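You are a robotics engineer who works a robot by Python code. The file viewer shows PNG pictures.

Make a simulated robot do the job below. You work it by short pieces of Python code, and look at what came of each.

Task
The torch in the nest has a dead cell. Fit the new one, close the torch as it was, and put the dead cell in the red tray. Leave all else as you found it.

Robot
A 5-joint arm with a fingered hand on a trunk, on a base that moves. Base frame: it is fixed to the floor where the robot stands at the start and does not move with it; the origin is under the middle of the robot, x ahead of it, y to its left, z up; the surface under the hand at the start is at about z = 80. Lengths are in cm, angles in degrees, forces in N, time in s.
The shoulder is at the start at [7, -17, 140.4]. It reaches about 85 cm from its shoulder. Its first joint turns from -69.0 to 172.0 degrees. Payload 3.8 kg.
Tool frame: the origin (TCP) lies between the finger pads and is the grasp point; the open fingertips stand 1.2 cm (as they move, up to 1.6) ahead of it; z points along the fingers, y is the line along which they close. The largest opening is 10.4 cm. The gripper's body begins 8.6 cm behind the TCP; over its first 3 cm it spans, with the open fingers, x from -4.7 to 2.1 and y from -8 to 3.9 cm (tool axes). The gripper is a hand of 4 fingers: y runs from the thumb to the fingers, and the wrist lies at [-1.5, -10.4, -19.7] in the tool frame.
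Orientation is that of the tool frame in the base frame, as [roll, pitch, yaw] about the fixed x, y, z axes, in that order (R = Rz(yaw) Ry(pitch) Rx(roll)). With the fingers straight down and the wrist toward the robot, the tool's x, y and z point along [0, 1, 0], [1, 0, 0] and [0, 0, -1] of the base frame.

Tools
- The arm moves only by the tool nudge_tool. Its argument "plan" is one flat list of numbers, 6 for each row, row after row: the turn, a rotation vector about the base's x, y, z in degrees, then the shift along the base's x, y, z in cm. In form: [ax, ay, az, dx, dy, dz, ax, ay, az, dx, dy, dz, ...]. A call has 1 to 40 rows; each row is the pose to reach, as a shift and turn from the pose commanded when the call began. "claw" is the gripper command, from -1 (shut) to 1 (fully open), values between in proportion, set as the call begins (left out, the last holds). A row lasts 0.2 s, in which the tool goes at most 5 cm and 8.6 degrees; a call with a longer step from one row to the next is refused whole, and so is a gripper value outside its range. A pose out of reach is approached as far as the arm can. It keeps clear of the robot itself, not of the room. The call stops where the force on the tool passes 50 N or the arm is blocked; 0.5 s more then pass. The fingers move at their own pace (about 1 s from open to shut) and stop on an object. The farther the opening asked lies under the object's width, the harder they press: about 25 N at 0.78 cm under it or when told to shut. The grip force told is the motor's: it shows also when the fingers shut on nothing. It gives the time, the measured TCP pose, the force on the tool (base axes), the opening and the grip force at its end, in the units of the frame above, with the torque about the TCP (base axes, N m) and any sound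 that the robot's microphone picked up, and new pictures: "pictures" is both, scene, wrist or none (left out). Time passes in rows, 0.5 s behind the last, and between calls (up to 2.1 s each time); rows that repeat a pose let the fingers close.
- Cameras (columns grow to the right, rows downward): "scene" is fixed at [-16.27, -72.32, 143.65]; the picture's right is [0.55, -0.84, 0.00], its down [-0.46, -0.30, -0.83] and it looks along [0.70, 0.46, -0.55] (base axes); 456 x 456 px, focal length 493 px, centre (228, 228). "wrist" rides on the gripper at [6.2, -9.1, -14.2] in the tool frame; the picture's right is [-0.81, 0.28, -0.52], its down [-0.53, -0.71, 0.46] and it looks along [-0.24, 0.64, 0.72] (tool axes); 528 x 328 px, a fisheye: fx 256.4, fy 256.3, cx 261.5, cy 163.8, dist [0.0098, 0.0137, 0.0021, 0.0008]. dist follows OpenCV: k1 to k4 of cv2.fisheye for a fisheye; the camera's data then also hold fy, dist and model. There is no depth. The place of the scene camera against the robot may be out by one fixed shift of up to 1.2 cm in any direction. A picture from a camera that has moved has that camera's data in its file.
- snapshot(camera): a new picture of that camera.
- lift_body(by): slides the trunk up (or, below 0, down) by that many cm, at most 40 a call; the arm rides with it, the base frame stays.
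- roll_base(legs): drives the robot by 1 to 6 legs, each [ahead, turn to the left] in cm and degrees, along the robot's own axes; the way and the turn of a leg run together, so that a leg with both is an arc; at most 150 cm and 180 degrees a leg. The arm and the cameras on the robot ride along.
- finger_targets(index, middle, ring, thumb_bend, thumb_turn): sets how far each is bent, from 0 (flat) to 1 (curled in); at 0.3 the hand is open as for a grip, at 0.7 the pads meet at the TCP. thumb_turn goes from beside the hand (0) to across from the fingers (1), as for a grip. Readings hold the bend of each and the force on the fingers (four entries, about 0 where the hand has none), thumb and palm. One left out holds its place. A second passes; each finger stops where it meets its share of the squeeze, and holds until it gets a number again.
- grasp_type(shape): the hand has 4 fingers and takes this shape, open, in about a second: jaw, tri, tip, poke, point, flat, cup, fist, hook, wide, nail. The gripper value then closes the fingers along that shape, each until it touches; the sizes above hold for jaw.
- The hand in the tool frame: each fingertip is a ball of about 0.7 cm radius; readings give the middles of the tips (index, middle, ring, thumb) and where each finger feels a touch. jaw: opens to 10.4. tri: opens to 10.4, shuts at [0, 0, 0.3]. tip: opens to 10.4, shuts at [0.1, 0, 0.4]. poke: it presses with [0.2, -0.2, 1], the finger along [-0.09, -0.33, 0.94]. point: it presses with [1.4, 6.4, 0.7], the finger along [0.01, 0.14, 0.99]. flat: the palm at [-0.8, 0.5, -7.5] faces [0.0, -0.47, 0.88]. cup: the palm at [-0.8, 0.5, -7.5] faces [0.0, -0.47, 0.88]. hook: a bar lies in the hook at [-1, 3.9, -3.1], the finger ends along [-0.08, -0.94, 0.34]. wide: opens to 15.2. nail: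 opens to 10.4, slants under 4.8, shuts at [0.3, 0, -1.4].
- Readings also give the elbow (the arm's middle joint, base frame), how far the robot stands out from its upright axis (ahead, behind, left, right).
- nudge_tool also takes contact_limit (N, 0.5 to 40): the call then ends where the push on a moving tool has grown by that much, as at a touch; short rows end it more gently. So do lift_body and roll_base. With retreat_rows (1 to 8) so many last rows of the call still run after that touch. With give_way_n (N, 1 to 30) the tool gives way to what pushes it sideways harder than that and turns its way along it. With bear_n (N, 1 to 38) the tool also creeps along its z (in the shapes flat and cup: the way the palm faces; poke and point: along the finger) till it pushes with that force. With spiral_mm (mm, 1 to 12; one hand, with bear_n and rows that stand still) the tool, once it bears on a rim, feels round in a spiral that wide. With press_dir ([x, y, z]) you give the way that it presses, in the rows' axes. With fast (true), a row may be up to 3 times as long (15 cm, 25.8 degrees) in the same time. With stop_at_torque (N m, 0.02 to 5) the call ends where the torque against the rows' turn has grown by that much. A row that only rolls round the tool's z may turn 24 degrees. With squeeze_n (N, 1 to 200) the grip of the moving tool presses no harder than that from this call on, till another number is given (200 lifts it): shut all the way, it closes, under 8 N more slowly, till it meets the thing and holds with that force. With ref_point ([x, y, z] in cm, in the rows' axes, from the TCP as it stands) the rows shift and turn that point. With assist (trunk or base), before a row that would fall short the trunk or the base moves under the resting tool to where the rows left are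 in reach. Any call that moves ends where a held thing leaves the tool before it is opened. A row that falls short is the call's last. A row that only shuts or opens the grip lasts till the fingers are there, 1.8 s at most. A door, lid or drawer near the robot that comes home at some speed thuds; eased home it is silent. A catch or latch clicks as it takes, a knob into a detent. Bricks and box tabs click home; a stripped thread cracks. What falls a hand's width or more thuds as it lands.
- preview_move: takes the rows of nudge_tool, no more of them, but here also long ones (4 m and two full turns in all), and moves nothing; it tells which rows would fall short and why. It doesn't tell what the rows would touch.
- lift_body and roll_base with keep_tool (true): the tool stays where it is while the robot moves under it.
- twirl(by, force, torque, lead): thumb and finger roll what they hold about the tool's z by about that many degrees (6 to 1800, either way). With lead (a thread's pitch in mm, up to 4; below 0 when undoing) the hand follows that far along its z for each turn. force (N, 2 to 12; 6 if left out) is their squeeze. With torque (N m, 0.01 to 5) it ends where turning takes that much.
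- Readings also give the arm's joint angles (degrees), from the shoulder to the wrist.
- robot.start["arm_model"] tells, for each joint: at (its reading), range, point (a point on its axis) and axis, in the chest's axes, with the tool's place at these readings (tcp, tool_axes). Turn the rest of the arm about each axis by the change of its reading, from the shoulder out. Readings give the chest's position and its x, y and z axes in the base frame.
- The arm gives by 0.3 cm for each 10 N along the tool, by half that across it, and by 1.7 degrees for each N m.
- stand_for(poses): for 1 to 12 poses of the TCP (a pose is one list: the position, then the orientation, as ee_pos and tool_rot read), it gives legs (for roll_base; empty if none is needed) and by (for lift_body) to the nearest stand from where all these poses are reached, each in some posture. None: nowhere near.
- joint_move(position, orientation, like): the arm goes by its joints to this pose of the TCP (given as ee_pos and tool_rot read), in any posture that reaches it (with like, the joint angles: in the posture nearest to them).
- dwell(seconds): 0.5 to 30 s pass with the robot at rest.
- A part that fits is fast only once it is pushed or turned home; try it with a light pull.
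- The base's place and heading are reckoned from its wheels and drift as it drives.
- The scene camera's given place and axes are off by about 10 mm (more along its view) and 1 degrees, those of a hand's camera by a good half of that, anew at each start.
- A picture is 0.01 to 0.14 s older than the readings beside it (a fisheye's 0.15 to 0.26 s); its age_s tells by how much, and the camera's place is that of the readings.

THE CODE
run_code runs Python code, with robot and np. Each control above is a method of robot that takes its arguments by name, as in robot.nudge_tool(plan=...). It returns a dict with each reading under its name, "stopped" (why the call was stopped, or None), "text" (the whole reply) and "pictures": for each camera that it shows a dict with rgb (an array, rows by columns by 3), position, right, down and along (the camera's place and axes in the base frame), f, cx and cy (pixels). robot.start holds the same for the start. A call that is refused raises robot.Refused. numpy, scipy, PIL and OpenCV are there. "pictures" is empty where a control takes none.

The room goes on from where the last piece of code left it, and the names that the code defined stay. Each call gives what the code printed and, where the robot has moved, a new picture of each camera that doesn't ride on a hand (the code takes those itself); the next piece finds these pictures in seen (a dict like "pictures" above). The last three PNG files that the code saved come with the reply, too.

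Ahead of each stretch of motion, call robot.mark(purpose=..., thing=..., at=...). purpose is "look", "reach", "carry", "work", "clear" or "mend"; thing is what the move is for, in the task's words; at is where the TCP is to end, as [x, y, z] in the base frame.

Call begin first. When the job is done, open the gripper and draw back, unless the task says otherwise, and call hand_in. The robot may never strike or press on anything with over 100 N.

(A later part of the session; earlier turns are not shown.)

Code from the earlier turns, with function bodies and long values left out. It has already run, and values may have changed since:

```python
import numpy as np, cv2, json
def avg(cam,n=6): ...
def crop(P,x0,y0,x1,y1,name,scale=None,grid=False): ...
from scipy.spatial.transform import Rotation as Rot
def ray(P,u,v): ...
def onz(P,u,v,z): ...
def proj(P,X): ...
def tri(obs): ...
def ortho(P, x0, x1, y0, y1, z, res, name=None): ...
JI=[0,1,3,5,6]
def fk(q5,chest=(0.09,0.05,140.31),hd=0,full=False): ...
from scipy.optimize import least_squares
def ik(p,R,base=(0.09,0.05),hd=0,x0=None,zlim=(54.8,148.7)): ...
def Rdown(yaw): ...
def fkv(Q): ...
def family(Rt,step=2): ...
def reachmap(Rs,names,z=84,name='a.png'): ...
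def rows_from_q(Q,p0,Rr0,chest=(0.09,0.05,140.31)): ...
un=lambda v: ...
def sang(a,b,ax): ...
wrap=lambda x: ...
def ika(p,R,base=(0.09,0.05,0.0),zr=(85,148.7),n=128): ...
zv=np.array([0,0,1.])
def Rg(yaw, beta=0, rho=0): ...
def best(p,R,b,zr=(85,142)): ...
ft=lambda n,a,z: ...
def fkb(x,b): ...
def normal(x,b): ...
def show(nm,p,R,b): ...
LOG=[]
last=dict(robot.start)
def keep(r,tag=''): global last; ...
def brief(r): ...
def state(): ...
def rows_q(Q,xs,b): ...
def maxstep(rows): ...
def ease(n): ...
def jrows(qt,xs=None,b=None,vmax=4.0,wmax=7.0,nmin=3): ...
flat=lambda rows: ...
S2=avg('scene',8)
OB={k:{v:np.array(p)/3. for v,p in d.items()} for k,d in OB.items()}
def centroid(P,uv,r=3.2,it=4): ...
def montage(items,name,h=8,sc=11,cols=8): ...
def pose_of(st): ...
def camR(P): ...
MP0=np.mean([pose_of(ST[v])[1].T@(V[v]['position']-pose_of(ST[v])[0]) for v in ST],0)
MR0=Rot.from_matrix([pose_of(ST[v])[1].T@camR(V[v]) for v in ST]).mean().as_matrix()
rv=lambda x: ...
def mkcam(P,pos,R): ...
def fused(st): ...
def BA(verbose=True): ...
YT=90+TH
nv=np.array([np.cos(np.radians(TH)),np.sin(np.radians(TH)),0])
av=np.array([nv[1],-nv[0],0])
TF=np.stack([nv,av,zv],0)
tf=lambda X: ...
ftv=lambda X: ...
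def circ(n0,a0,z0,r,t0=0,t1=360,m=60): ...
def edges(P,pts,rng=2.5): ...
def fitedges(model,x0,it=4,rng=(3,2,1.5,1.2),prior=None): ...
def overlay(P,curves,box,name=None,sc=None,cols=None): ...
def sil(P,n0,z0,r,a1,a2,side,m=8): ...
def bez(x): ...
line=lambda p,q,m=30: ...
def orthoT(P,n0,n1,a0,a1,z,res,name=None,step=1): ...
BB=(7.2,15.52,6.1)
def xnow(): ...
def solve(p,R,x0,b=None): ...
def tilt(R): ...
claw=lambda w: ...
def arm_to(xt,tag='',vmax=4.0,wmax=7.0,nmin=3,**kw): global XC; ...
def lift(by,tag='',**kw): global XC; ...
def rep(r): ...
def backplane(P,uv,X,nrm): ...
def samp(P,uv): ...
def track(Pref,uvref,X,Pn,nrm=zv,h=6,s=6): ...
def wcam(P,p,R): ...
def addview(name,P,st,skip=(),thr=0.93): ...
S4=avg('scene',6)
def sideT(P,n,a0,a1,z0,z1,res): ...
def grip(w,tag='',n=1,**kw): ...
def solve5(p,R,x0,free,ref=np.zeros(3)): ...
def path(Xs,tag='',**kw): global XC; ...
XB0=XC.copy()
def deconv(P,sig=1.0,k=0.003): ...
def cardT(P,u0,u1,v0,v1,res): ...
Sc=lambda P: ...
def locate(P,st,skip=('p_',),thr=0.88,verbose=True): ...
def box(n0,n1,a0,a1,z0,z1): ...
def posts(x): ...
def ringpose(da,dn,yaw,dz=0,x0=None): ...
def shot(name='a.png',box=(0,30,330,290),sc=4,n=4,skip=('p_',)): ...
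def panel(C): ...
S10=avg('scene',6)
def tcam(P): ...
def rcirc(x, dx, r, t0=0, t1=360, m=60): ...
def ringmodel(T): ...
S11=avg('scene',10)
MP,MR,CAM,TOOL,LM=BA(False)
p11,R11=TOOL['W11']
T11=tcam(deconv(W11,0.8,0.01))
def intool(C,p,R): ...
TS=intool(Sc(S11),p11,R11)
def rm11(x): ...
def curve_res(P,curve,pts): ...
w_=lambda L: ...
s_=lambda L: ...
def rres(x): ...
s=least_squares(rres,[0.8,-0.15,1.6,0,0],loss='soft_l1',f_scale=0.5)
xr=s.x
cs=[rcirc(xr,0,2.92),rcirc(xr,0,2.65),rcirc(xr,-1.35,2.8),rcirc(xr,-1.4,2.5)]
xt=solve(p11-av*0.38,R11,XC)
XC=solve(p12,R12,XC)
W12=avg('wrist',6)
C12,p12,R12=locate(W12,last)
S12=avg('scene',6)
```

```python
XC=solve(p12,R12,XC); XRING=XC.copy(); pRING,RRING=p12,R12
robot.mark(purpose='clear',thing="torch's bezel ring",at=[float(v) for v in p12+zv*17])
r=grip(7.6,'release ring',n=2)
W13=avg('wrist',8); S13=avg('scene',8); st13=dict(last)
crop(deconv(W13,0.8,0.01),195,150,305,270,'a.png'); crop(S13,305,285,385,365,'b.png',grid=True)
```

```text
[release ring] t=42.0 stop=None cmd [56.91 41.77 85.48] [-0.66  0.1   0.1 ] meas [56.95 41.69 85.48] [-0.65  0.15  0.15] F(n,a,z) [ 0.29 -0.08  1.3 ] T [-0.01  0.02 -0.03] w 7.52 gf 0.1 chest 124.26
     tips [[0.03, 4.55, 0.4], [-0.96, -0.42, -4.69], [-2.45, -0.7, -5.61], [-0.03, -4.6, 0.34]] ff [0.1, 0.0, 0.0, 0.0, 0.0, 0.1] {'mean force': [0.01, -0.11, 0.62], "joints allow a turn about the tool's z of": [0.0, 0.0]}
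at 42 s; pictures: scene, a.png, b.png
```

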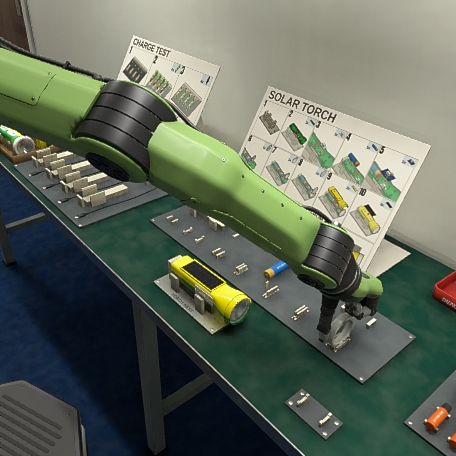

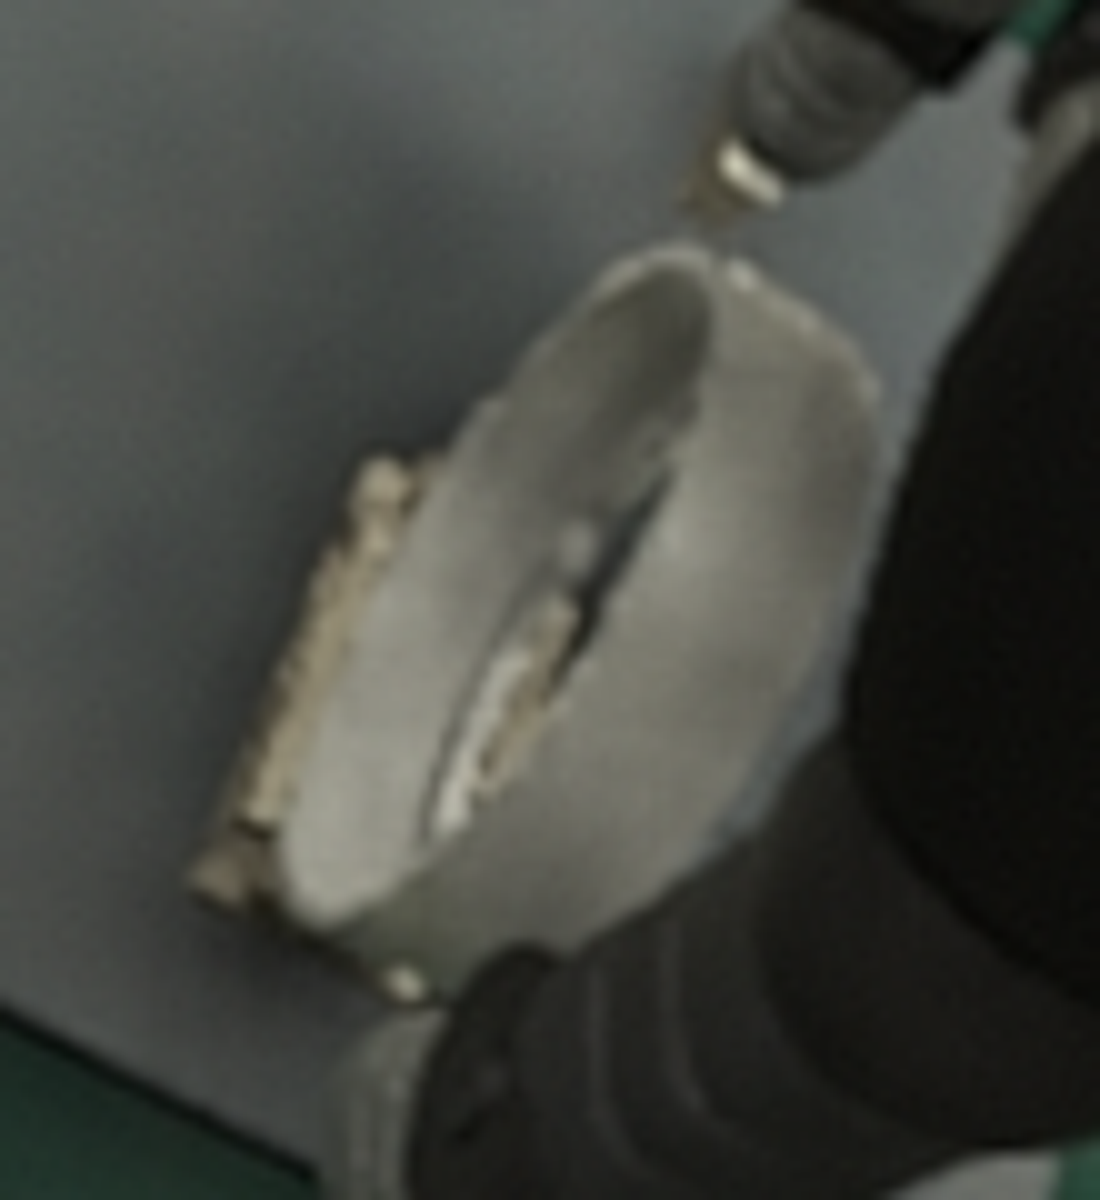

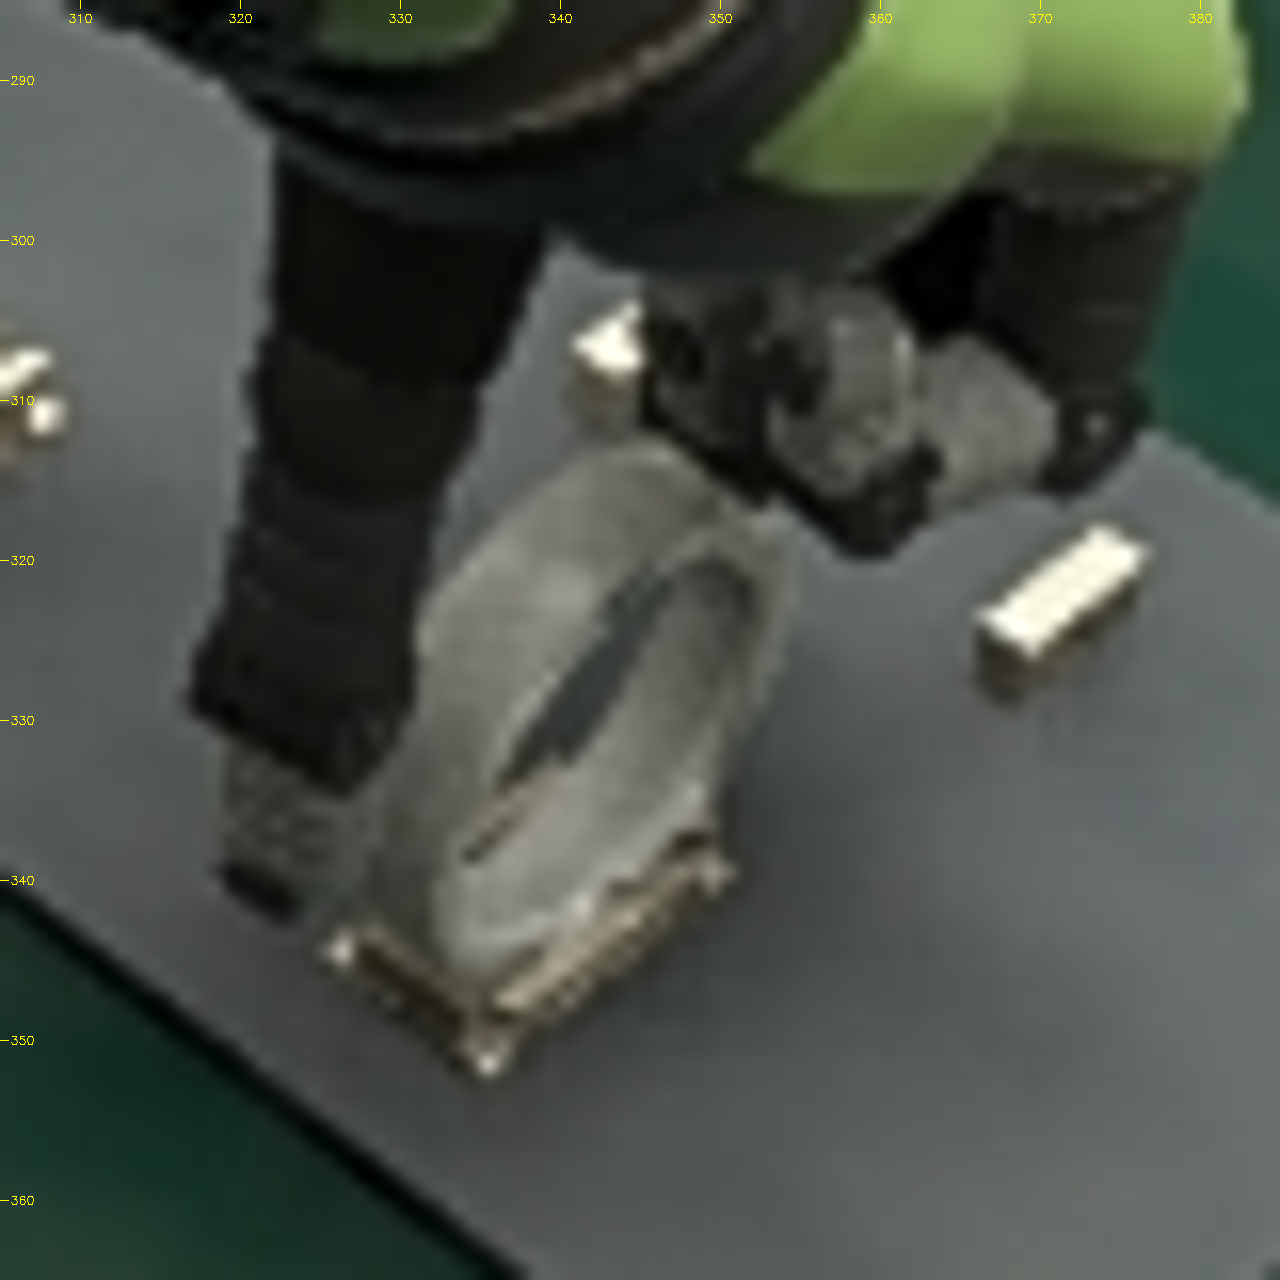

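```python
def body(x):
    # x=(n,a,z of panel centre, yaw, pitch, roll) -> function: local (dn,da,dz) to world
    Rl=rv(np.array([0,0,x[3]]))@rv(nv*x[4])@rv(av*x[5]); c=ft(*x[:3])
    return lambda L:np.atleast_2d(ftv(L))@Rl.T+c
def pan(x,L,Wd,cams,m=14):
    B=body(x); out=[]
    for C in cams:
        out+=[(C,B(np.linspace([s*Wd/2,-L/2+.4,0],[s*Wd/2,L/2-.4,0],m))) for s in(1,-1)]+[(C,B(np.linspace([-Wd/2+.4,s*L/2,0],[Wd/2-.4,s*L/2,0],6))) for s in(1,-1)]
    return out
y,e=fitedges(lambda y:pan(np.r_[y[:4],0,0],y[4],y[5],[CAM[v] for v in('W2','W3','W4','S')]),[45.83,17.8,86.35,0,8.3,3.05],rng=(1.5,1.2,1)); print('original',y,e); PAN0=np.r_[y[:4],0,0]; PL,PW=y[4:]
y,e=fitedges(lambda y:pan(y,PL,PW,[CAM['W10'],Sc(S13)]),[45.87,18.55,PAN0[2],1.5,0,0],rng=(2,1.5,1.2,1),prior=lambda y:np.r_[(y[2]-PAN0[2])/0.05,y[4]/0.3,y[5]/0.5]); print('now',y,e); PAN1=y
def prof(x,da,hw=2.1,h=1.6,r=1.0,z0=-1.78):
    t=np.linspace(0,np.pi/2,8); P=[[-hw,z0]]+[[-hw+r-r*np.cos(k),z0+h-r+r*np.sin(k)] for k in t]; P=np.array(P+[[-a,b] for a,b in P[::-1]])
    return body(x)(np.stack([P[:,0],np.full(len(P),da),P[:,1]],1))
for k in ('m_nl','n_nl','n_nr','s1','s2','s3','s4','p_nl','p_fr'): print(k,tf(LM[k]),end=' ')
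cs=[prof(PAN0,-6.85),body(PAN0)(np.linspace([-2.1,-6.85,-1.78],[-2.1,5,-1.78],20)),body(PAN0)(np.linspace([-2.1,-6.85,-1.18],[-2.1,5,-1.18],20))]
overlay(deconv(CAM['W4'],0.8,0.01),cs,(35,40,145,165),'a.png'); overlay(CAM['S'],cs,(160,245,215,300),'b.png'); overlay(deconv(CAM['W2'],0.9,0.01),cs,(60,135,150,235),'c.png');
```

```text
original [45.78 17.83 86.42  0.16  8.36  3.14] 0.2670734912088622
now [45.8  18.68 86.45  1.97  0.02  0.25] 0.26533188174970984
m_nl [53.66 -9.87 80.47] n_nl [42.2   9.17 80.48] n_nr [42.3  25.94 80.51] s1 [44.57 44.8  80.42] s2 [41.98 44.84 80.43] s3 [44.6  51.42 80.46] s4 [42.   51.44 80.46] p_nl [44.28 13.74 86.37] p_fr [47.4  21.95 86.4 ]
at 42 s; pictures: a.png, b.png, c.png
```

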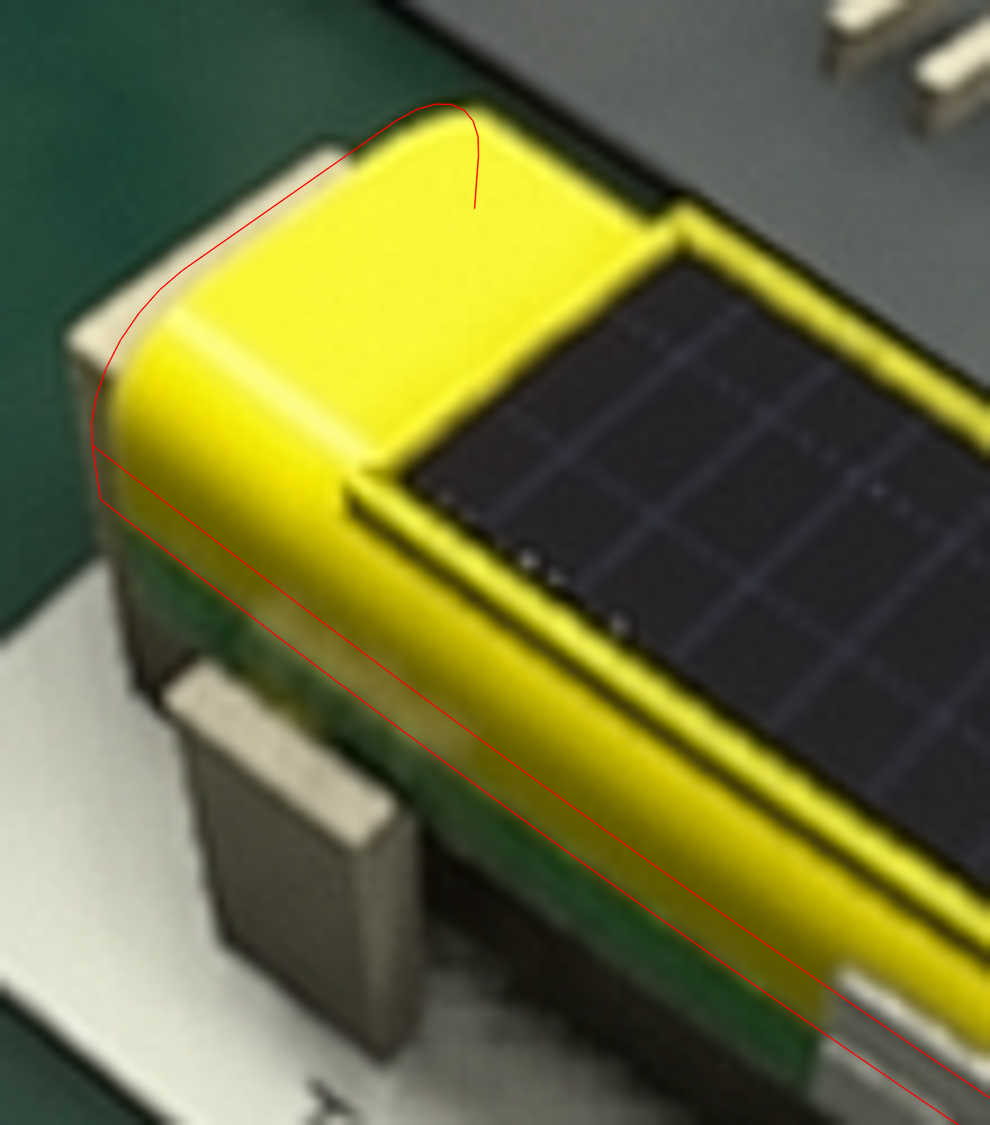

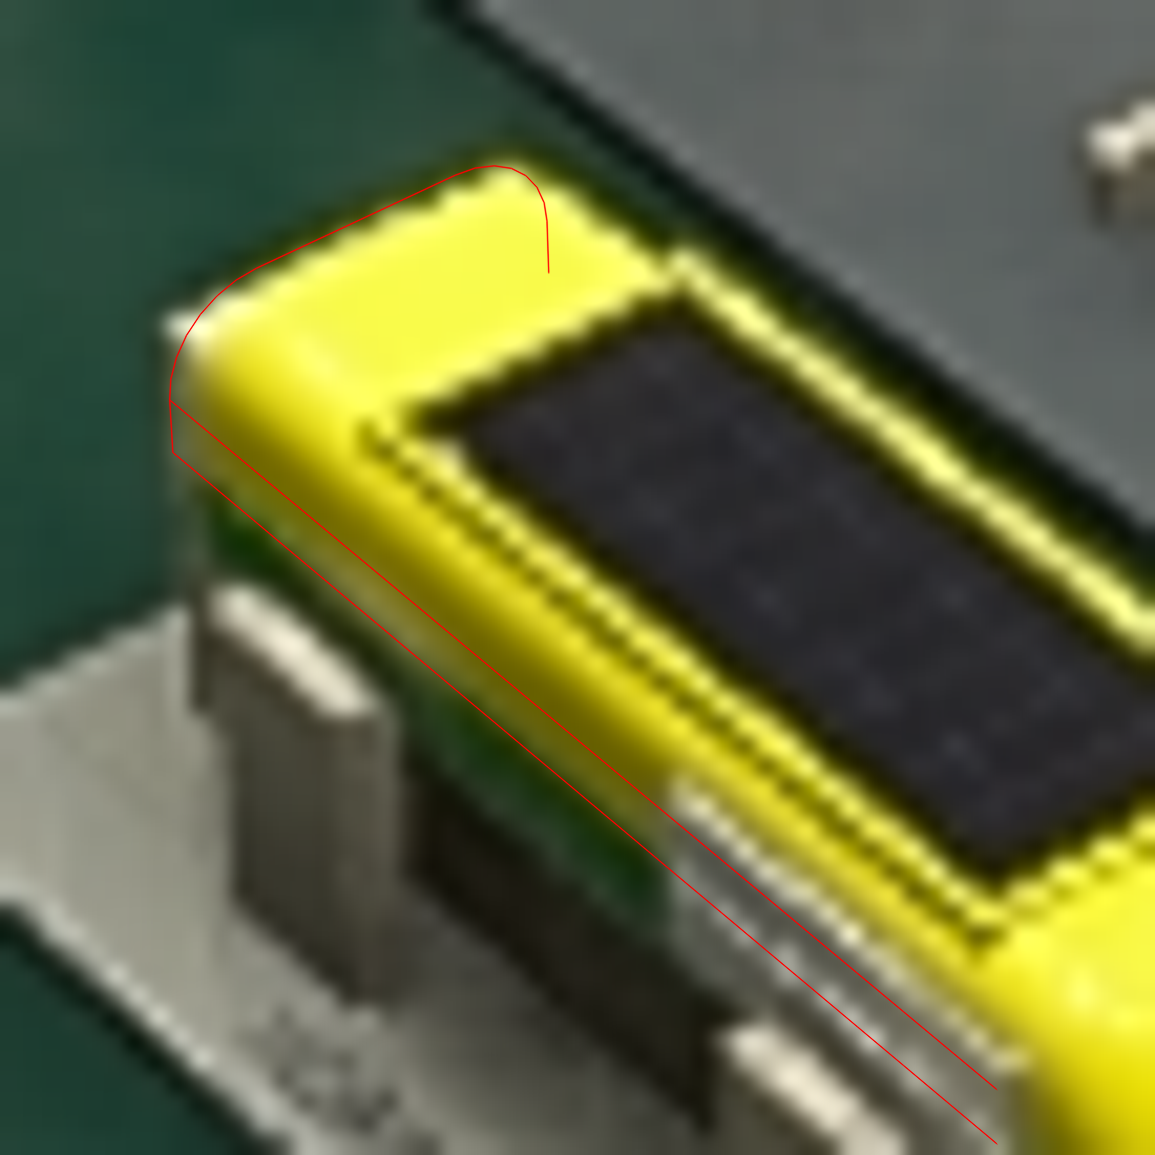

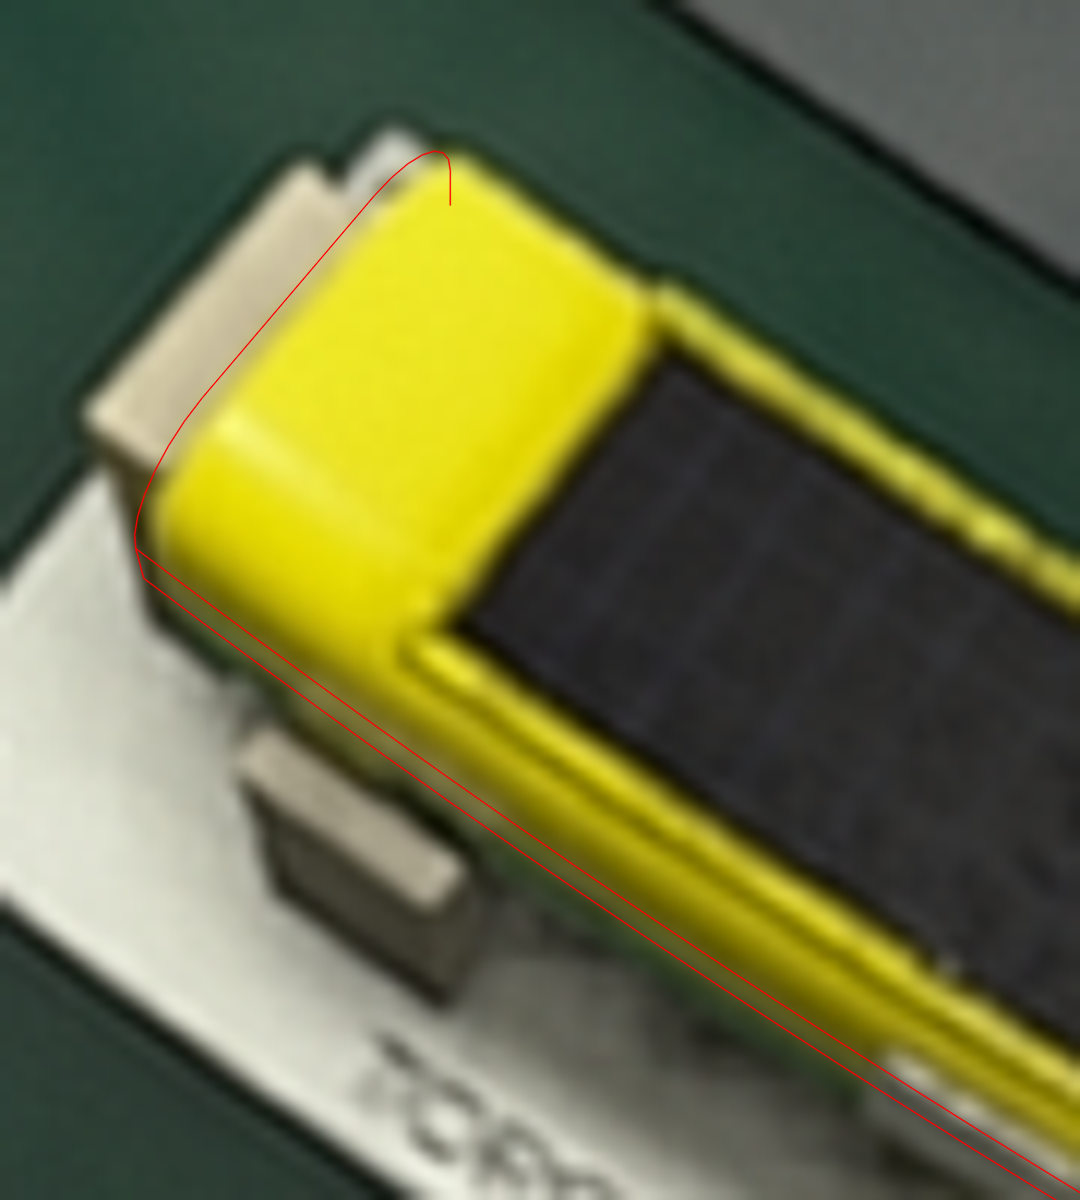

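```python
pS=body(PAN1)([0,-0.8,-1.78+0.55+0.4])[0]; RS=Rg(YT+1.9)
xs_=solve(pS,RS,XB0); print(tf(pS),xs_,normal(xs_,BB))
up=xs_[5]+5.0-XC[5]; print(up)
print(np.array([tf(fkb(np.r_[XC[:5]+(xs_[:5]-XC[:5])*s,XC[5]+up],BB)[0]) for s in np.linspace(0,1,6)]))
r=lift(up,'rise')
robot.mark(purpose='reach',thing="torch's upper shell",at=[float(v) for v in pS])
r=keep(robot.grasp_type(shape='tri'),'tri'); rep(r)
r=arm_to(xs_,'over shell',claw=claw(6.0))
C14,p14,R14=shot(box=(0,0,528,328),sc=3,n=8,skip=('p_','cr_')); st14=dict(last)
y,e=fitedges(lambda y:pan(y,PL,PW,[C14]),PAN1,rng=(2,1.5,1.2,1),prior=lambda y:np.r_[(y[2]-PAN0[2])/0.02,y[4]/0.2,y[5]/0.3]); print('panel',y,e)
```

```text
[45.78 17.88 85.62] [-48.69  63.4   98.68 -21.85  78.84 138.57] (array([-0.73,  0.26,  0.64]), array([ 1.22, 29.77, -1.25]))
19.34036059924226
[[ 56.91  41.77 104.82]
 [ 54.53  38.34  99.75]
 [ 52.17  33.99  95.67]
 [ 49.9   28.95  92.74]
 [ 47.77  23.48  91.05]
 [ 45.78  17.88  90.62]]
[rise] t=44.8 stop=None cmd [ 56.91  41.77 104.82] [-0.66  0.1   0.1 ] meas [ 57.07  41.74 104.68] [-0.55  0.31 -0.01] F(n,a,z) [ 0.46  0.91 -0.3 ] T [ 0.02 -0.03  0.01] w 7.52 gf 0.1 chest 143.38
     tips [[0.03, 4.55, 0.4], [-0.96, -0.42, -4.69], [-2.45, -0.7, -5.61], [-0.03, -4.6, 0.34]] ff [0.1, 0.0, 0.0, 0.1, 0.0, 0.0] {}
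[tri] t=45.7 stop=None cmd [ 56.91  41.77 104.82] [-0.66  0.1   0.1 ] meas [ 57.03  41.72 104.7 ] [-0.55  0.31 -0.01] F(n,a,z) [0. 0. 0.] T [ 0.06 -0.03  0.01] w 9.26 gf 0.0 chest 143.38
     tips [[0.78, 5.8, 0.36], [-0.96, 5.4, 0.41], [-2.45, -0.7, -5.61], [0.02, -5.93, 0.08]] ff [0.0, 0.0, 0.1, 0.0, 0.0, 0.0] {}
[over shell] t=48.2 stop=None cmd [45.78 17.88 90.62] [ 0.  -0.  -1.9] meas [50.04 28.92 92.86] [-0.34 -0.51 -0.85] F(n,a,z) [ 1.09 -0.93  0.1 ] T [0.   0.01 0.01] w 5.99 gf 0.0 chest 143.57
     tips [[0.83, 3.71, 0.38], [-0.93, 3.72, 0.4], [-2.54, -0.76, -5.41], [-0.01, -3.74, 0.35]] ff [0.1, 0.1, 0.1, 0.0, 0.0, 0.0] {'out of reach, approached as far as the arm can': "row 8 (row 8: the arm can't take that pose from this posture; short by 1.0 cm and 0.0 degrees)", "joints allow a turn about the tool's z of": [10.0, 0.0]}
locate 11 pts rms 1.06 [50.2  29.46 93.  ] [-0.34 -0.6  -0.82]
panel [45.82 18.66 86.42  1.91  0.01  0.05] 0.5047594449834949
at 48 s; pictures: scene, a.png
```

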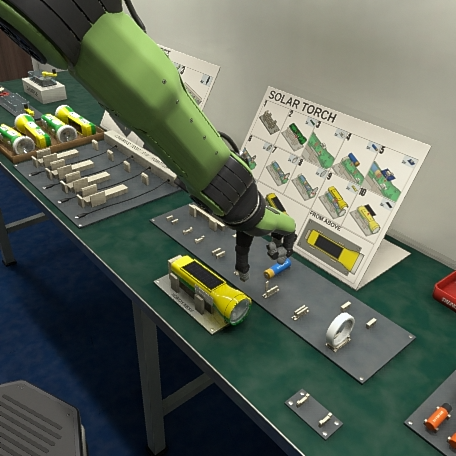

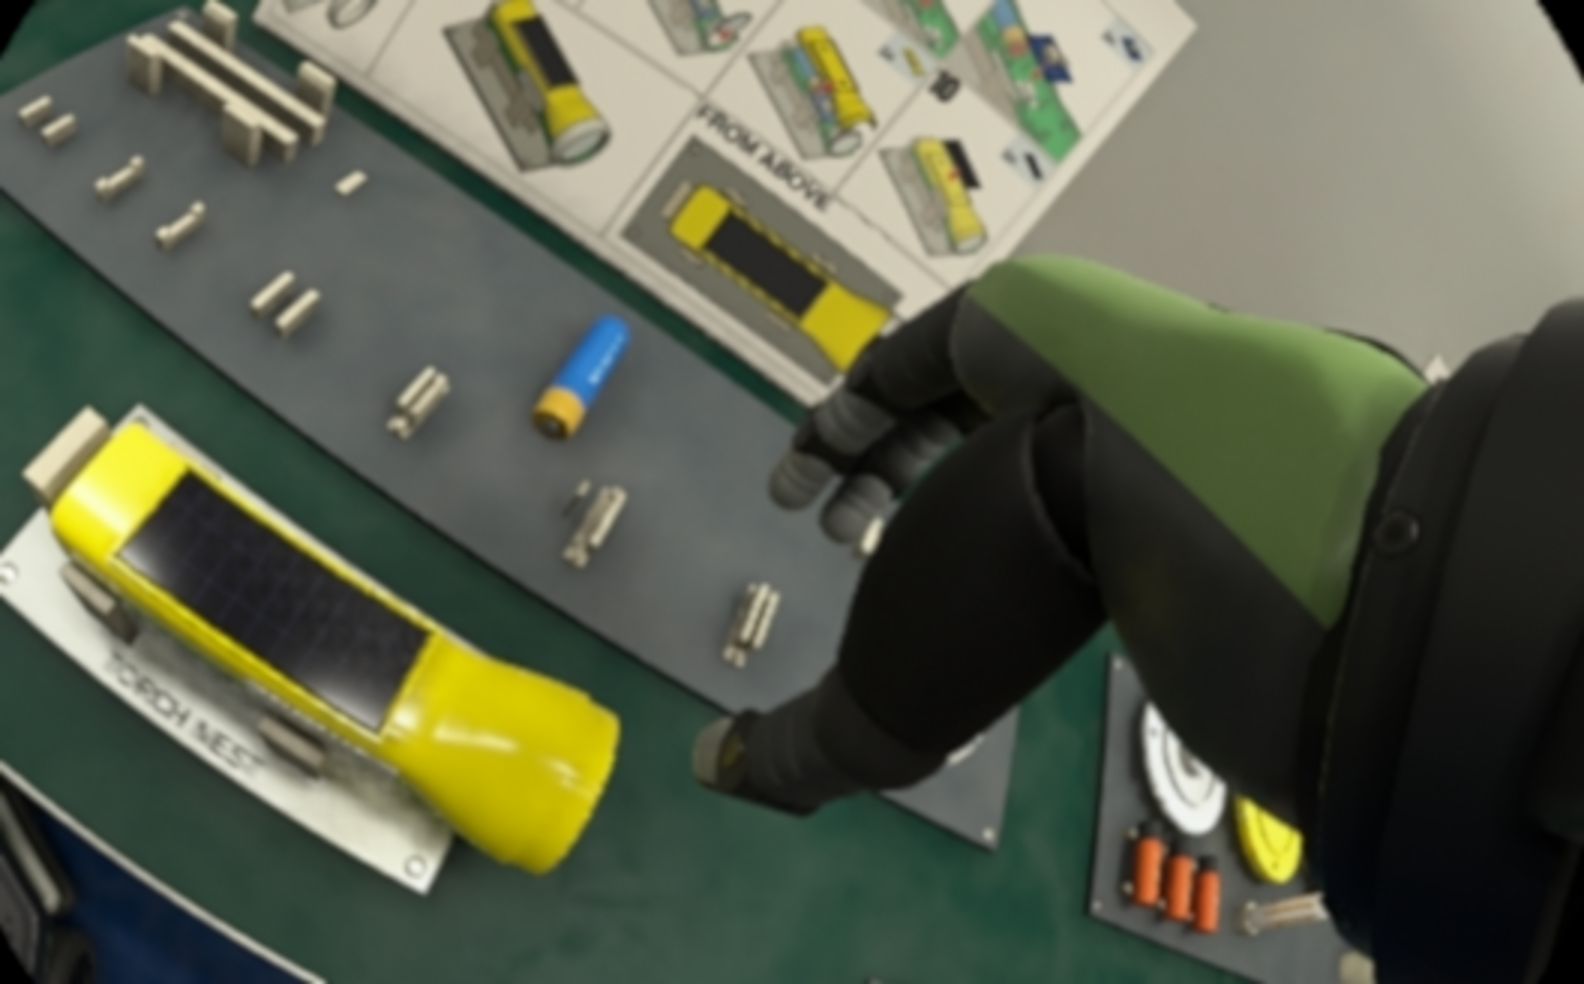

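```python
for tag,r in LOG[2:]:
    x=np.r_[np.array(r['joint angles'])[JI],r['chest position'][2]]; p,R=fkb(x,BB); pm,Rm=pose_of(r)
    print('%-14s'%tag,x,tf(pm-p),Rot.from_matrix(Rm@R.T).as_rotvec(degrees=True)@TF.T,r['chest position'][:2],r['robot x, y, heading'],np.round(r['chest axes'][2],4).tolist())
print(LOG[-1][1]['text'])
print(solve(*pose_of(LOG[-2][1]),XRING),XRING)
```

```text
drive          [-49.4   66.7   85.    -8.7   83.3  148.45] [-0.11  0.08 -0.1 ] [ 0.01 -0.01  0.1 ] [7.12, 15.59] [7.28, 15.46, 5.9] [0.0004, -0.0002, 1.0]
tip            [-49.4   66.7   85.    -8.8   83.3  148.34] [-0.12  0.03  0.03] [0.09 0.   0.26] [7.03, 15.44] [7.28, 15.46, 6.0] [-0.0001, -0.0003, 1.0]
over bezel     [-48.8   64.6   79.6   -3.9   81.5  148.34] [-0.15 -0.02 -0.03] [-0.03 -0.08  0.2 ] [7.05, 15.45] [7.28, 15.46, 6.0] [0.0001, -0.0003, 1.0]
down to bezel  [-48.6   64.3   79.5   -3.8   81.1  139.54] [-0.09  0.04 -0.05] [0.15 0.   0.11] [6.95, 15.49] [7.28, 15.46, 6.0] [-0.0001, -0.0003, 1.0]
close bezel    [-48.6   64.3   79.5   -3.9   81.2  139.54] [-0.09  0.01 -0.04] [0.17 0.02 0.15] [6.95, 15.5] [7.28, 15.46, 6.0] [-0.0002, -0.0002, 1.0]
pull           [-48.5   64.4   78.2   -2.5   81.3  139.54] [-0.01 -0.    0.01] [ 0.06 -0.01  0.19] [6.97, 15.49] [7.28, 15.46, 6.0] [0.0, -0.0003, 1.0]
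lean           [-47.7   64.    77.1   -0.9   79.7  139.52] [-0.07  0.03  0.  ] [0.01 0.15 0.12] [6.92, 15.5] [7.28, 15.46, 6.0] [-0.0004, -0.0002, 1.0]
lean2          [-46.8   63.3   76.4   -0.6   78.7  139.51] [-0.08 -0.06  0.09] [0.07 0.05 0.19] [6.97, 15.58] [7.27, 15.46, 6.0] [-0.001, 0.0, 1.0]
pull2          [-46.7   63.3   75.5    0.6   78.7  139.65] [-0.23 -0.17 -0.02] [ 0.01 -0.    0.21] [6.86, 15.57] [7.28, 15.46, 6.0] [-0.0006, 0.0005, 1.0]
pull3          [-46.5   63.8   74.4    1.6   79.2  139.36] [-0.17 -0.18  0.03] [0.03 0.01 0.2 ] [6.74, 15.69] [7.28, 15.46, 6.0] [-0.0012, 0.0006, 1.0]
draw off       [-47.1   64.    71.     5.1   79.5  139.23] [-0.18 -0.16  0.06] [-0.01 -0.09  0.23] [6.92, 15.49] [7.28, 15.46, 6.0] [-0.0001, -0.0003, 1.0]
over cradle    [-53.7  87.5  47.3  29.5 105.4 139.6] [-0.03 -0.13 -0.21] [ 0.09 -0.07  0.26] [7.02, 15.52] [7.28, 15.46, 6.0] [0.0001, -0.0003, 1.0]
down           [-53.9   87.7   47.4   29.4  105.4  124.73] [ 0.11 -0.1   0.05] [-0.02  0.07  0.2 ] [7.02, 15.59] [7.28, 15.46, 6.0] [-0.0001, 0.0, 1.0]
align          [-53.9   87.7   48.1   28.8  105.4  124.56] [-0.08 -0.11 -0.07] [-0.    0.1   0.24] [6.89, 15.54] [7.28, 15.46, 6.0] [-0.0003, 0.0002, 1.0]
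seat           [-54.    87.6   48.3   28.6  105.3  124.61] [ 0.06 -0.06 -0.04] [0.24 0.11 0.24] [7.02, 15.46] [7.28, 15.46, 6.0] [0.0003, -0.0012, 1.0]
seat           [-54.    87.7   48.    29.   105.4  124.27] [-0.09  0.02 -0.07] [0.16 0.12 0.18] [6.88, 15.52] [7.28, 15.46, 6.0] [-0.0001, -0.0001, 1.0]
release ring   [-53.9   87.7   48.2   28.7  105.4  124.26] [-0.01 -0.06 -0.04] [0.1  0.1  0.14] [6.9, 15.49] [7.28, 15.46, 6.0] [0.0, -0.0004, 1.0]
rise           [-54.    87.9   47.9   29.2  105.6  143.38] [ 0.06 -0.02 -0.19] [0.17 0.1  0.22] [7.03, 15.39] [7.28, 15.46, 6.0] [0.0002, -0.0007, 1.0]
tri            [-54.    87.9   47.9   29.2  105.6  143.38] [ 0.01 -0.04 -0.15] [0.17 0.1  0.22] [7.0, 15.44] [7.28, 15.46, 6.0] [0.0, -0.0003, 1.0]
over shell     [-50.7   73.4   78.5   -2.    89.6  143.57] [-0.15 -0.2  -0.07] [ 0.02 -0.08  0.16] [6.96, 15.65] [7.28, 15.46, 6.0] [0.0001, -0.0002, 1.0]
t: 48.2
ee_pos: [40.4, -41.24, 92.83]
tool_rot: [179.7, 0.5, 75.3]
wrist_force: [1.3, 0.6, 0.1]
torque: [0.0, -0.01, 0.01]
grip_width: 5.99
grip_force: 0.0
shape: tri
bend: [0.47, 0.47, 0.95, 0.47, 1.0]
finger forces: [0.1, 0.1, 0.1, 0.0, 0.0, 0.0]
fingertips: [[0.83, 3.71, 0.38], [-0.93, 3.72, 0.4], [-2.54, -0.76, -5.41], [-0.01, -3.74, 0.35]]
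joint angles: [-50.7, 73.4, 0.0, 78.5, 0.0, -2.0, 89.6]
elbow: [13.83, -33.63, 135.08]
out of reach, approached as far as the arm can: row 8 (row 8: the arm can't take that pose from this posture; short by 1.0 cm and 0.0 degrees)
joints allow a turn about the tool's z of: [10.0, 0.0]
trunk travel left (down, up): [-88.8, 5.2]
robot x, y, heading: [7.28, 15.46, 6.0]
stands out: [33.4, 27.2, 30.9, 65.5]
chest position: [6.96, 15.65, 143.57]
chest axes: [[0.994, 0.1096, -0.0001], [-0.1096, 0.994, 0.0002], [0.0001, -0.0002, 1.0]]
[-53.81  87.82  47.74  29.59 105.41 143.17] [-53.79  87.57  48.04  28.92 105.13 124.23]
at 48 s; pictures: none, as the robot has not moved
```

```python
BB=(7.0,15.52,6.25)
def pose_pic(P):
    R=camR(P)@MR0.T; return np.array(P['position'])-R@MP0,R
def locate(P,st=None,skip=('p_','cr_'),thr=0.88,verbose=True):
    p,R=pose_pic(P); Pn=wcam(P,p,R); obs=[]
    for k in OB:
        if k.startswith(skip): continue
        refs=[v for v in OB[k] if v!='S' and v in CAM]
        if not refs: continue
        v=min(refs,key=lambda v:np.linalg.norm(CAM[v]['position']-Pn['position'])); uv,c=track(CAM[v],OB[k][v],LM[k],Pn)
        if c>thr: obs.append((k,uv+proj(CAM[v],LM[k])[0]-OB[k][v]))
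    def res(d): 
        C=wcam(P,p+d[:3],rv(d[3:])@R); return np.r_[np.ravel([(proj(C,LM[k])[0]-uv)/0.25 for k,uv in obs]),d/[.1,.1,.1,.2,.2,.2]]
    s=least_squares(res,np.zeros(6),loss='cauchy'); e=0.25*np.linalg.norm(s.fun[:-6].reshape(-1,2),axis=1)
    if verbose: print('locate',len(obs),'pts med %.2f'%np.median(e),'bad',[(k,round(x,1)) for (k,_),x in zip(obs,e) if x>0.6],tf(p+s.x[:3]),tilt(rv(s.x[3:])@R),'| reading',tf(p),tilt(R))
    p,R=p+s.x[:3],rv(s.x[3:])@R
    return wcam(P,p,R),p,R
W14=avg('wrist',6); C14,p14,R14=locate(W14)
XC=solve(p14,R14,xnow()); print(XC,xnow())
xs_=solve(pS,RS,xs_)
def ok(rows): 
    t=robot.preview_move(plan=flat(rows))['text'].split('\n')[0]; return t.startswith('every'),t[:130]
for vm in (4,3,2): print(vm,ok(jrows(xs_,XC,BB,vm)))
rows=jrows(xs_,XC,BB,2.5); n=len(rows)
for dz in (-0.6,-0.4,-0.3,-0.2,-0.1,0,0.1,0.2,0.3,0.4,0.6):
    R_=rows.copy(); R_[:,5]+=dz*ease(n); print(dz,ok(R_))
```

```text
locate 12 pts med 0.13 bad [('card_bl', np.float64(1.2)), ('card_br', np.float64(5.1))] [50.23 29.49 93.01] [-0.21 -0.55 -0.83] | reading [50.17 28.88 92.87] [-0.39 -0.4  -0.97]
[-51.05  74.06  77.66  -1.12  90.35 143.44] [-50.7   73.4   78.5   -2.    89.6  143.57]
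4 (True, 'every row is in reach')
3 (True, 'every row is in reach')
2 (True, 'every row is in reach')
-0.6 (True, 'every row is in reach')
-0.4 (True, 'every row is in reach')
-0.3 (True, 'every row is in reach')
-0.2 (True, 'every row is in reach')
-0.1 (True, 'every row is in reach')
0 (True, 'every row is in reach')
0.1 (True, 'every row is in reach')
0.2 (True, 'every row is in reach')
0.3 (True, 'every row is in reach')
0.4 (True, 'every row is in reach')
0.6 (False, "would fall short: row 7 (row 7: the arm can't take that pose from this posture; short by 1.0 cm and 0.0 degrees; no clear posture ")
at 48 s; pictures: scene
```

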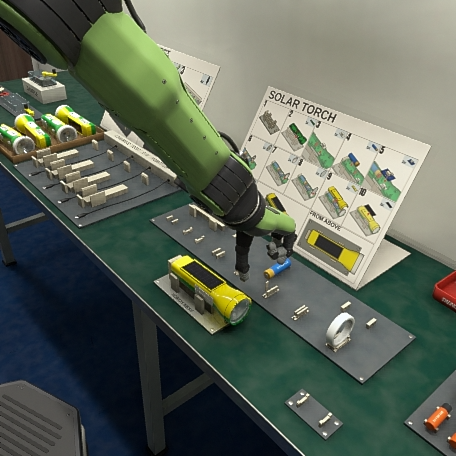

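```python
S14=avg('scene',8)
def shift(A,B,box):
    x0,y0,x1,y1=box; a=A['f32'][y0:y1,x0:x1].mean(2).astype(np.float32); b=B['f32'][y0:y1,x0:x1].mean(2).astype(np.float32)
    Wm=np.eye(2,3,dtype=np.float32); cv2.findTransformECC(a,b,Wm,cv2.MOTION_TRANSLATION,(3,100,1e-6),None,1); return Wm[:,2]
for nm,P in (('S4',S4),('S10',S10),('S11',S11),('S13',S13),('S14',S14)): print(nm,shift(S2,P,(0,372,100,456)),shift(S2,P,(280,380,350,445)))
pm,Rm=pose_of(last)
overlay(Sc(S14),[np.array([pm+Rm@t]) for t in last['fingertips']]+[np.array([p14+R14@t]) for t in last['fingertips']],(225,215,305,295),'a.png',cols=[(255,0,0)]*4+[(0,255,255)]*4)
overlay(wcam(W14,pm,Rm),[np.array([LM[k]]) for k in LM if not k.startswith('p_')],(0,0,400,328),'b.png');
```

```text
S4 [-0.   -0.01] [0.   0.01]
S10 [-0.05 -0.02] [0.   0.01]
S11 [ 0.01 -0.03] [0.01 0.03]
S13 [ 0.01 -0.01] [0.02 0.02]
S14 [-0.02 -0.02] [-0.  0.]
at 48 s; pictures: a.png, b.png
```

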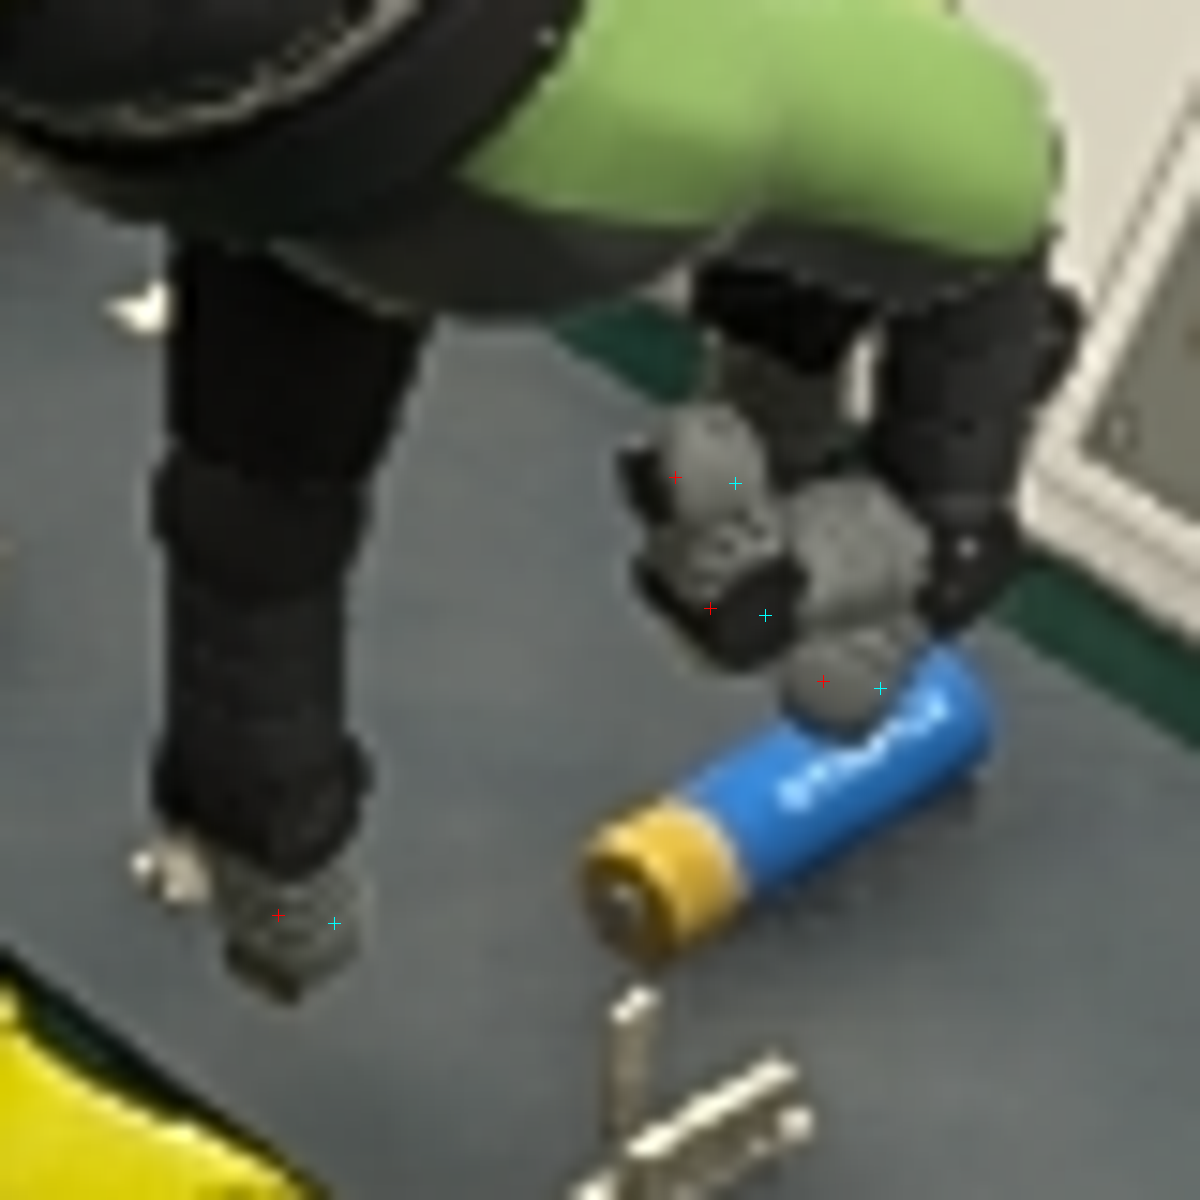

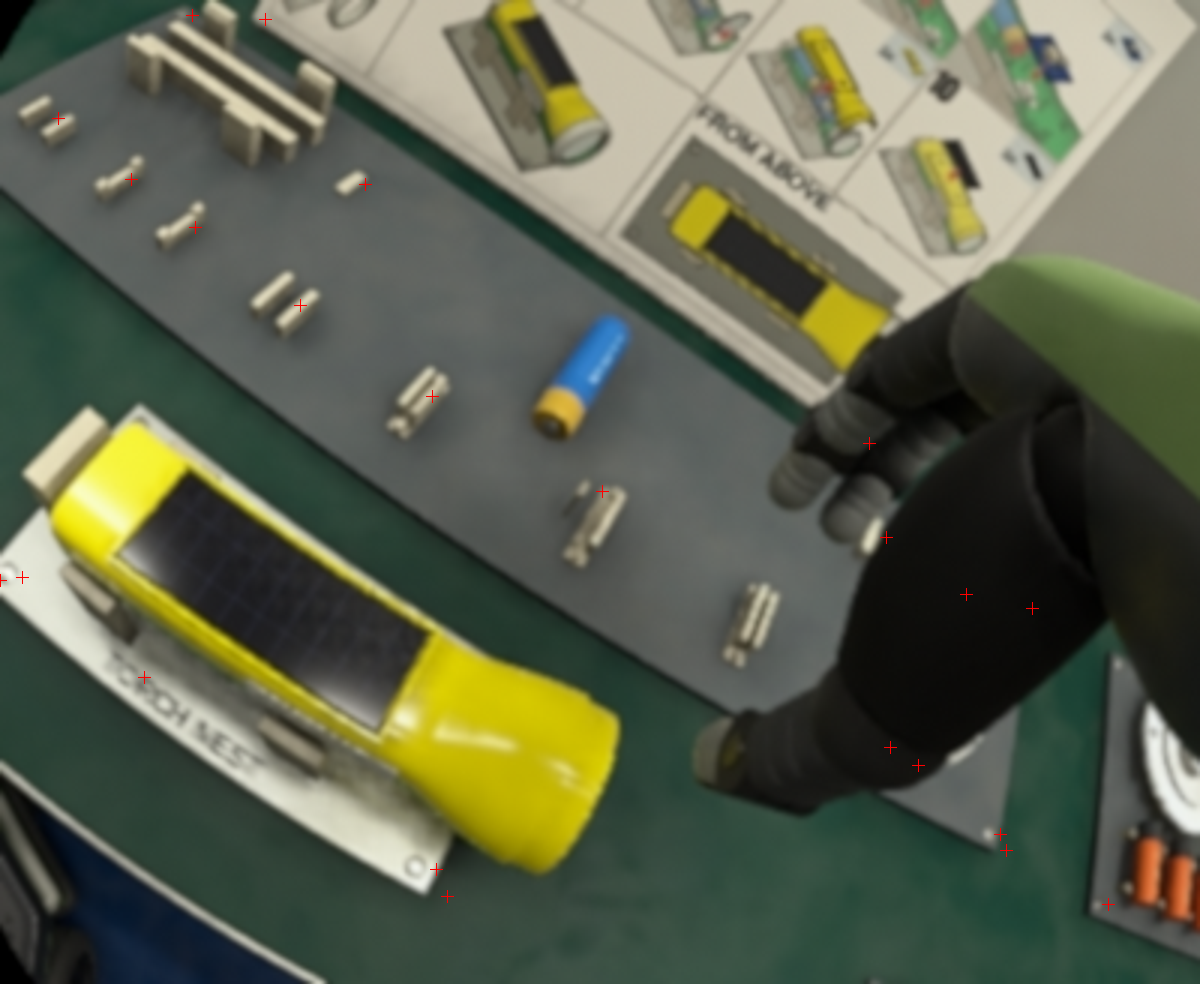

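```python
def arm_to(xt,tag='',vmax=3.2,wmax=6.0,nmin=3,**kw):
    global XC
    rows=jrows(xt,XC,BB,vmax,wmax,nmin); n=len(rows); dzb=0
    if np.linalg.norm(rows[-1,3:])>3:
        good=[]
        for dz in (0,-0.25,0.25,-0.5,0.5,-0.8,0.8):
            R_=rows.copy(); R_[:,5]+=dz*np.minimum(1,ease(n)*1.5)
            if ok(R_)[0]: good.append(dz)
        print('preview ok for dz',sorted(good)); assert good,ok(rows)
        if not (0 in good and -0.25 in good and 0.25 in good): dzb=(min(good)+max(good))/2
        rows[:,5]+=dzb*np.minimum(1,ease(n)*1.5); assert ok(rows)[0]
    r=keep(robot.nudge_tool(plan=flat(rows),**kw),tag)
    short=any('out of reach' in k for k in r)
    if not r['stopped'] and not short: XC=np.r_[xt[:5],XC[5]+dzb]
    else: XC=solve(*fused(r),xnow())
    rep(r); return r
def fused(st):
    p,R=pose_of(st); p2,R2=fkb(np.r_[np.array(st['joint angles'])[JI],st['chest position'][2]],BB)
    if st['robot x, y, heading'][0]<3: 
        c=st['chest position']; p2,R2=fk(np.array(st['joint angles'])[JI],(c[0]-0.05,c[1]-0.05,c[2]),0.0)
    return 0.6*p+0.4*p2,Rot.from_matrix([R,R2]).mean().as_matrix()
XC=solve(*fused(last),xnow())
r=arm_to(xs_,'over shell')
W15=avg('wrist',8); C15,p15,R15=locate(W15); st15=dict(last); crop(W15,0,0,528,328,'a.png',scale=3)
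y,e=fitedges(lambda y:pan(y,PL,PW,[C15]),PAN1,rng=(2,1.5,1.2,1),prior=lambda y:np.r_[(y[2]-PAN0[2])/0.02,y[4]/0.2,y[5]/0.3]); print('panel',y,e)
```

```text
preview ok for dz [-0.8, -0.5, -0.25, 0, 0.25]
[over shell] t=50.1 stop=None cmd [45.78 17.88 90.69] [ 0.   0.  -1.9] meas [45.83 18.13 90.63] [ 0.07 -0.12 -1.78] F(n,a,z) [ 0.96 -0.27  0.4 ] T [ 0.02 -0.01  0.  ] w 5.99 gf 0.0 chest 143.56
     tips [[0.83, 3.71, 0.38], [-0.93, 3.72, 0.4], [-2.54, -0.76, -5.41], [-0.01, -3.74, 0.35]] ff [0.0, 0.0, 0.0, 0.1, 0.1, 0.1] {"joints allow a turn about the tool's z of": [20.0, -10.0]}
locate 17 pts med 0.18 bad [('m_fl', np.float64(1.8))] [45.91 18.01 90.69] [ 0.07 -0.22 -1.7 ] | reading [45.79 17.97 90.58] [ 0.07 -0.11 -1.9 ]
panel [45.83 18.66 86.42  1.84 -0.   -0.02] 0.18862538776675483
at 50 s; pictures: scene, a.png
```

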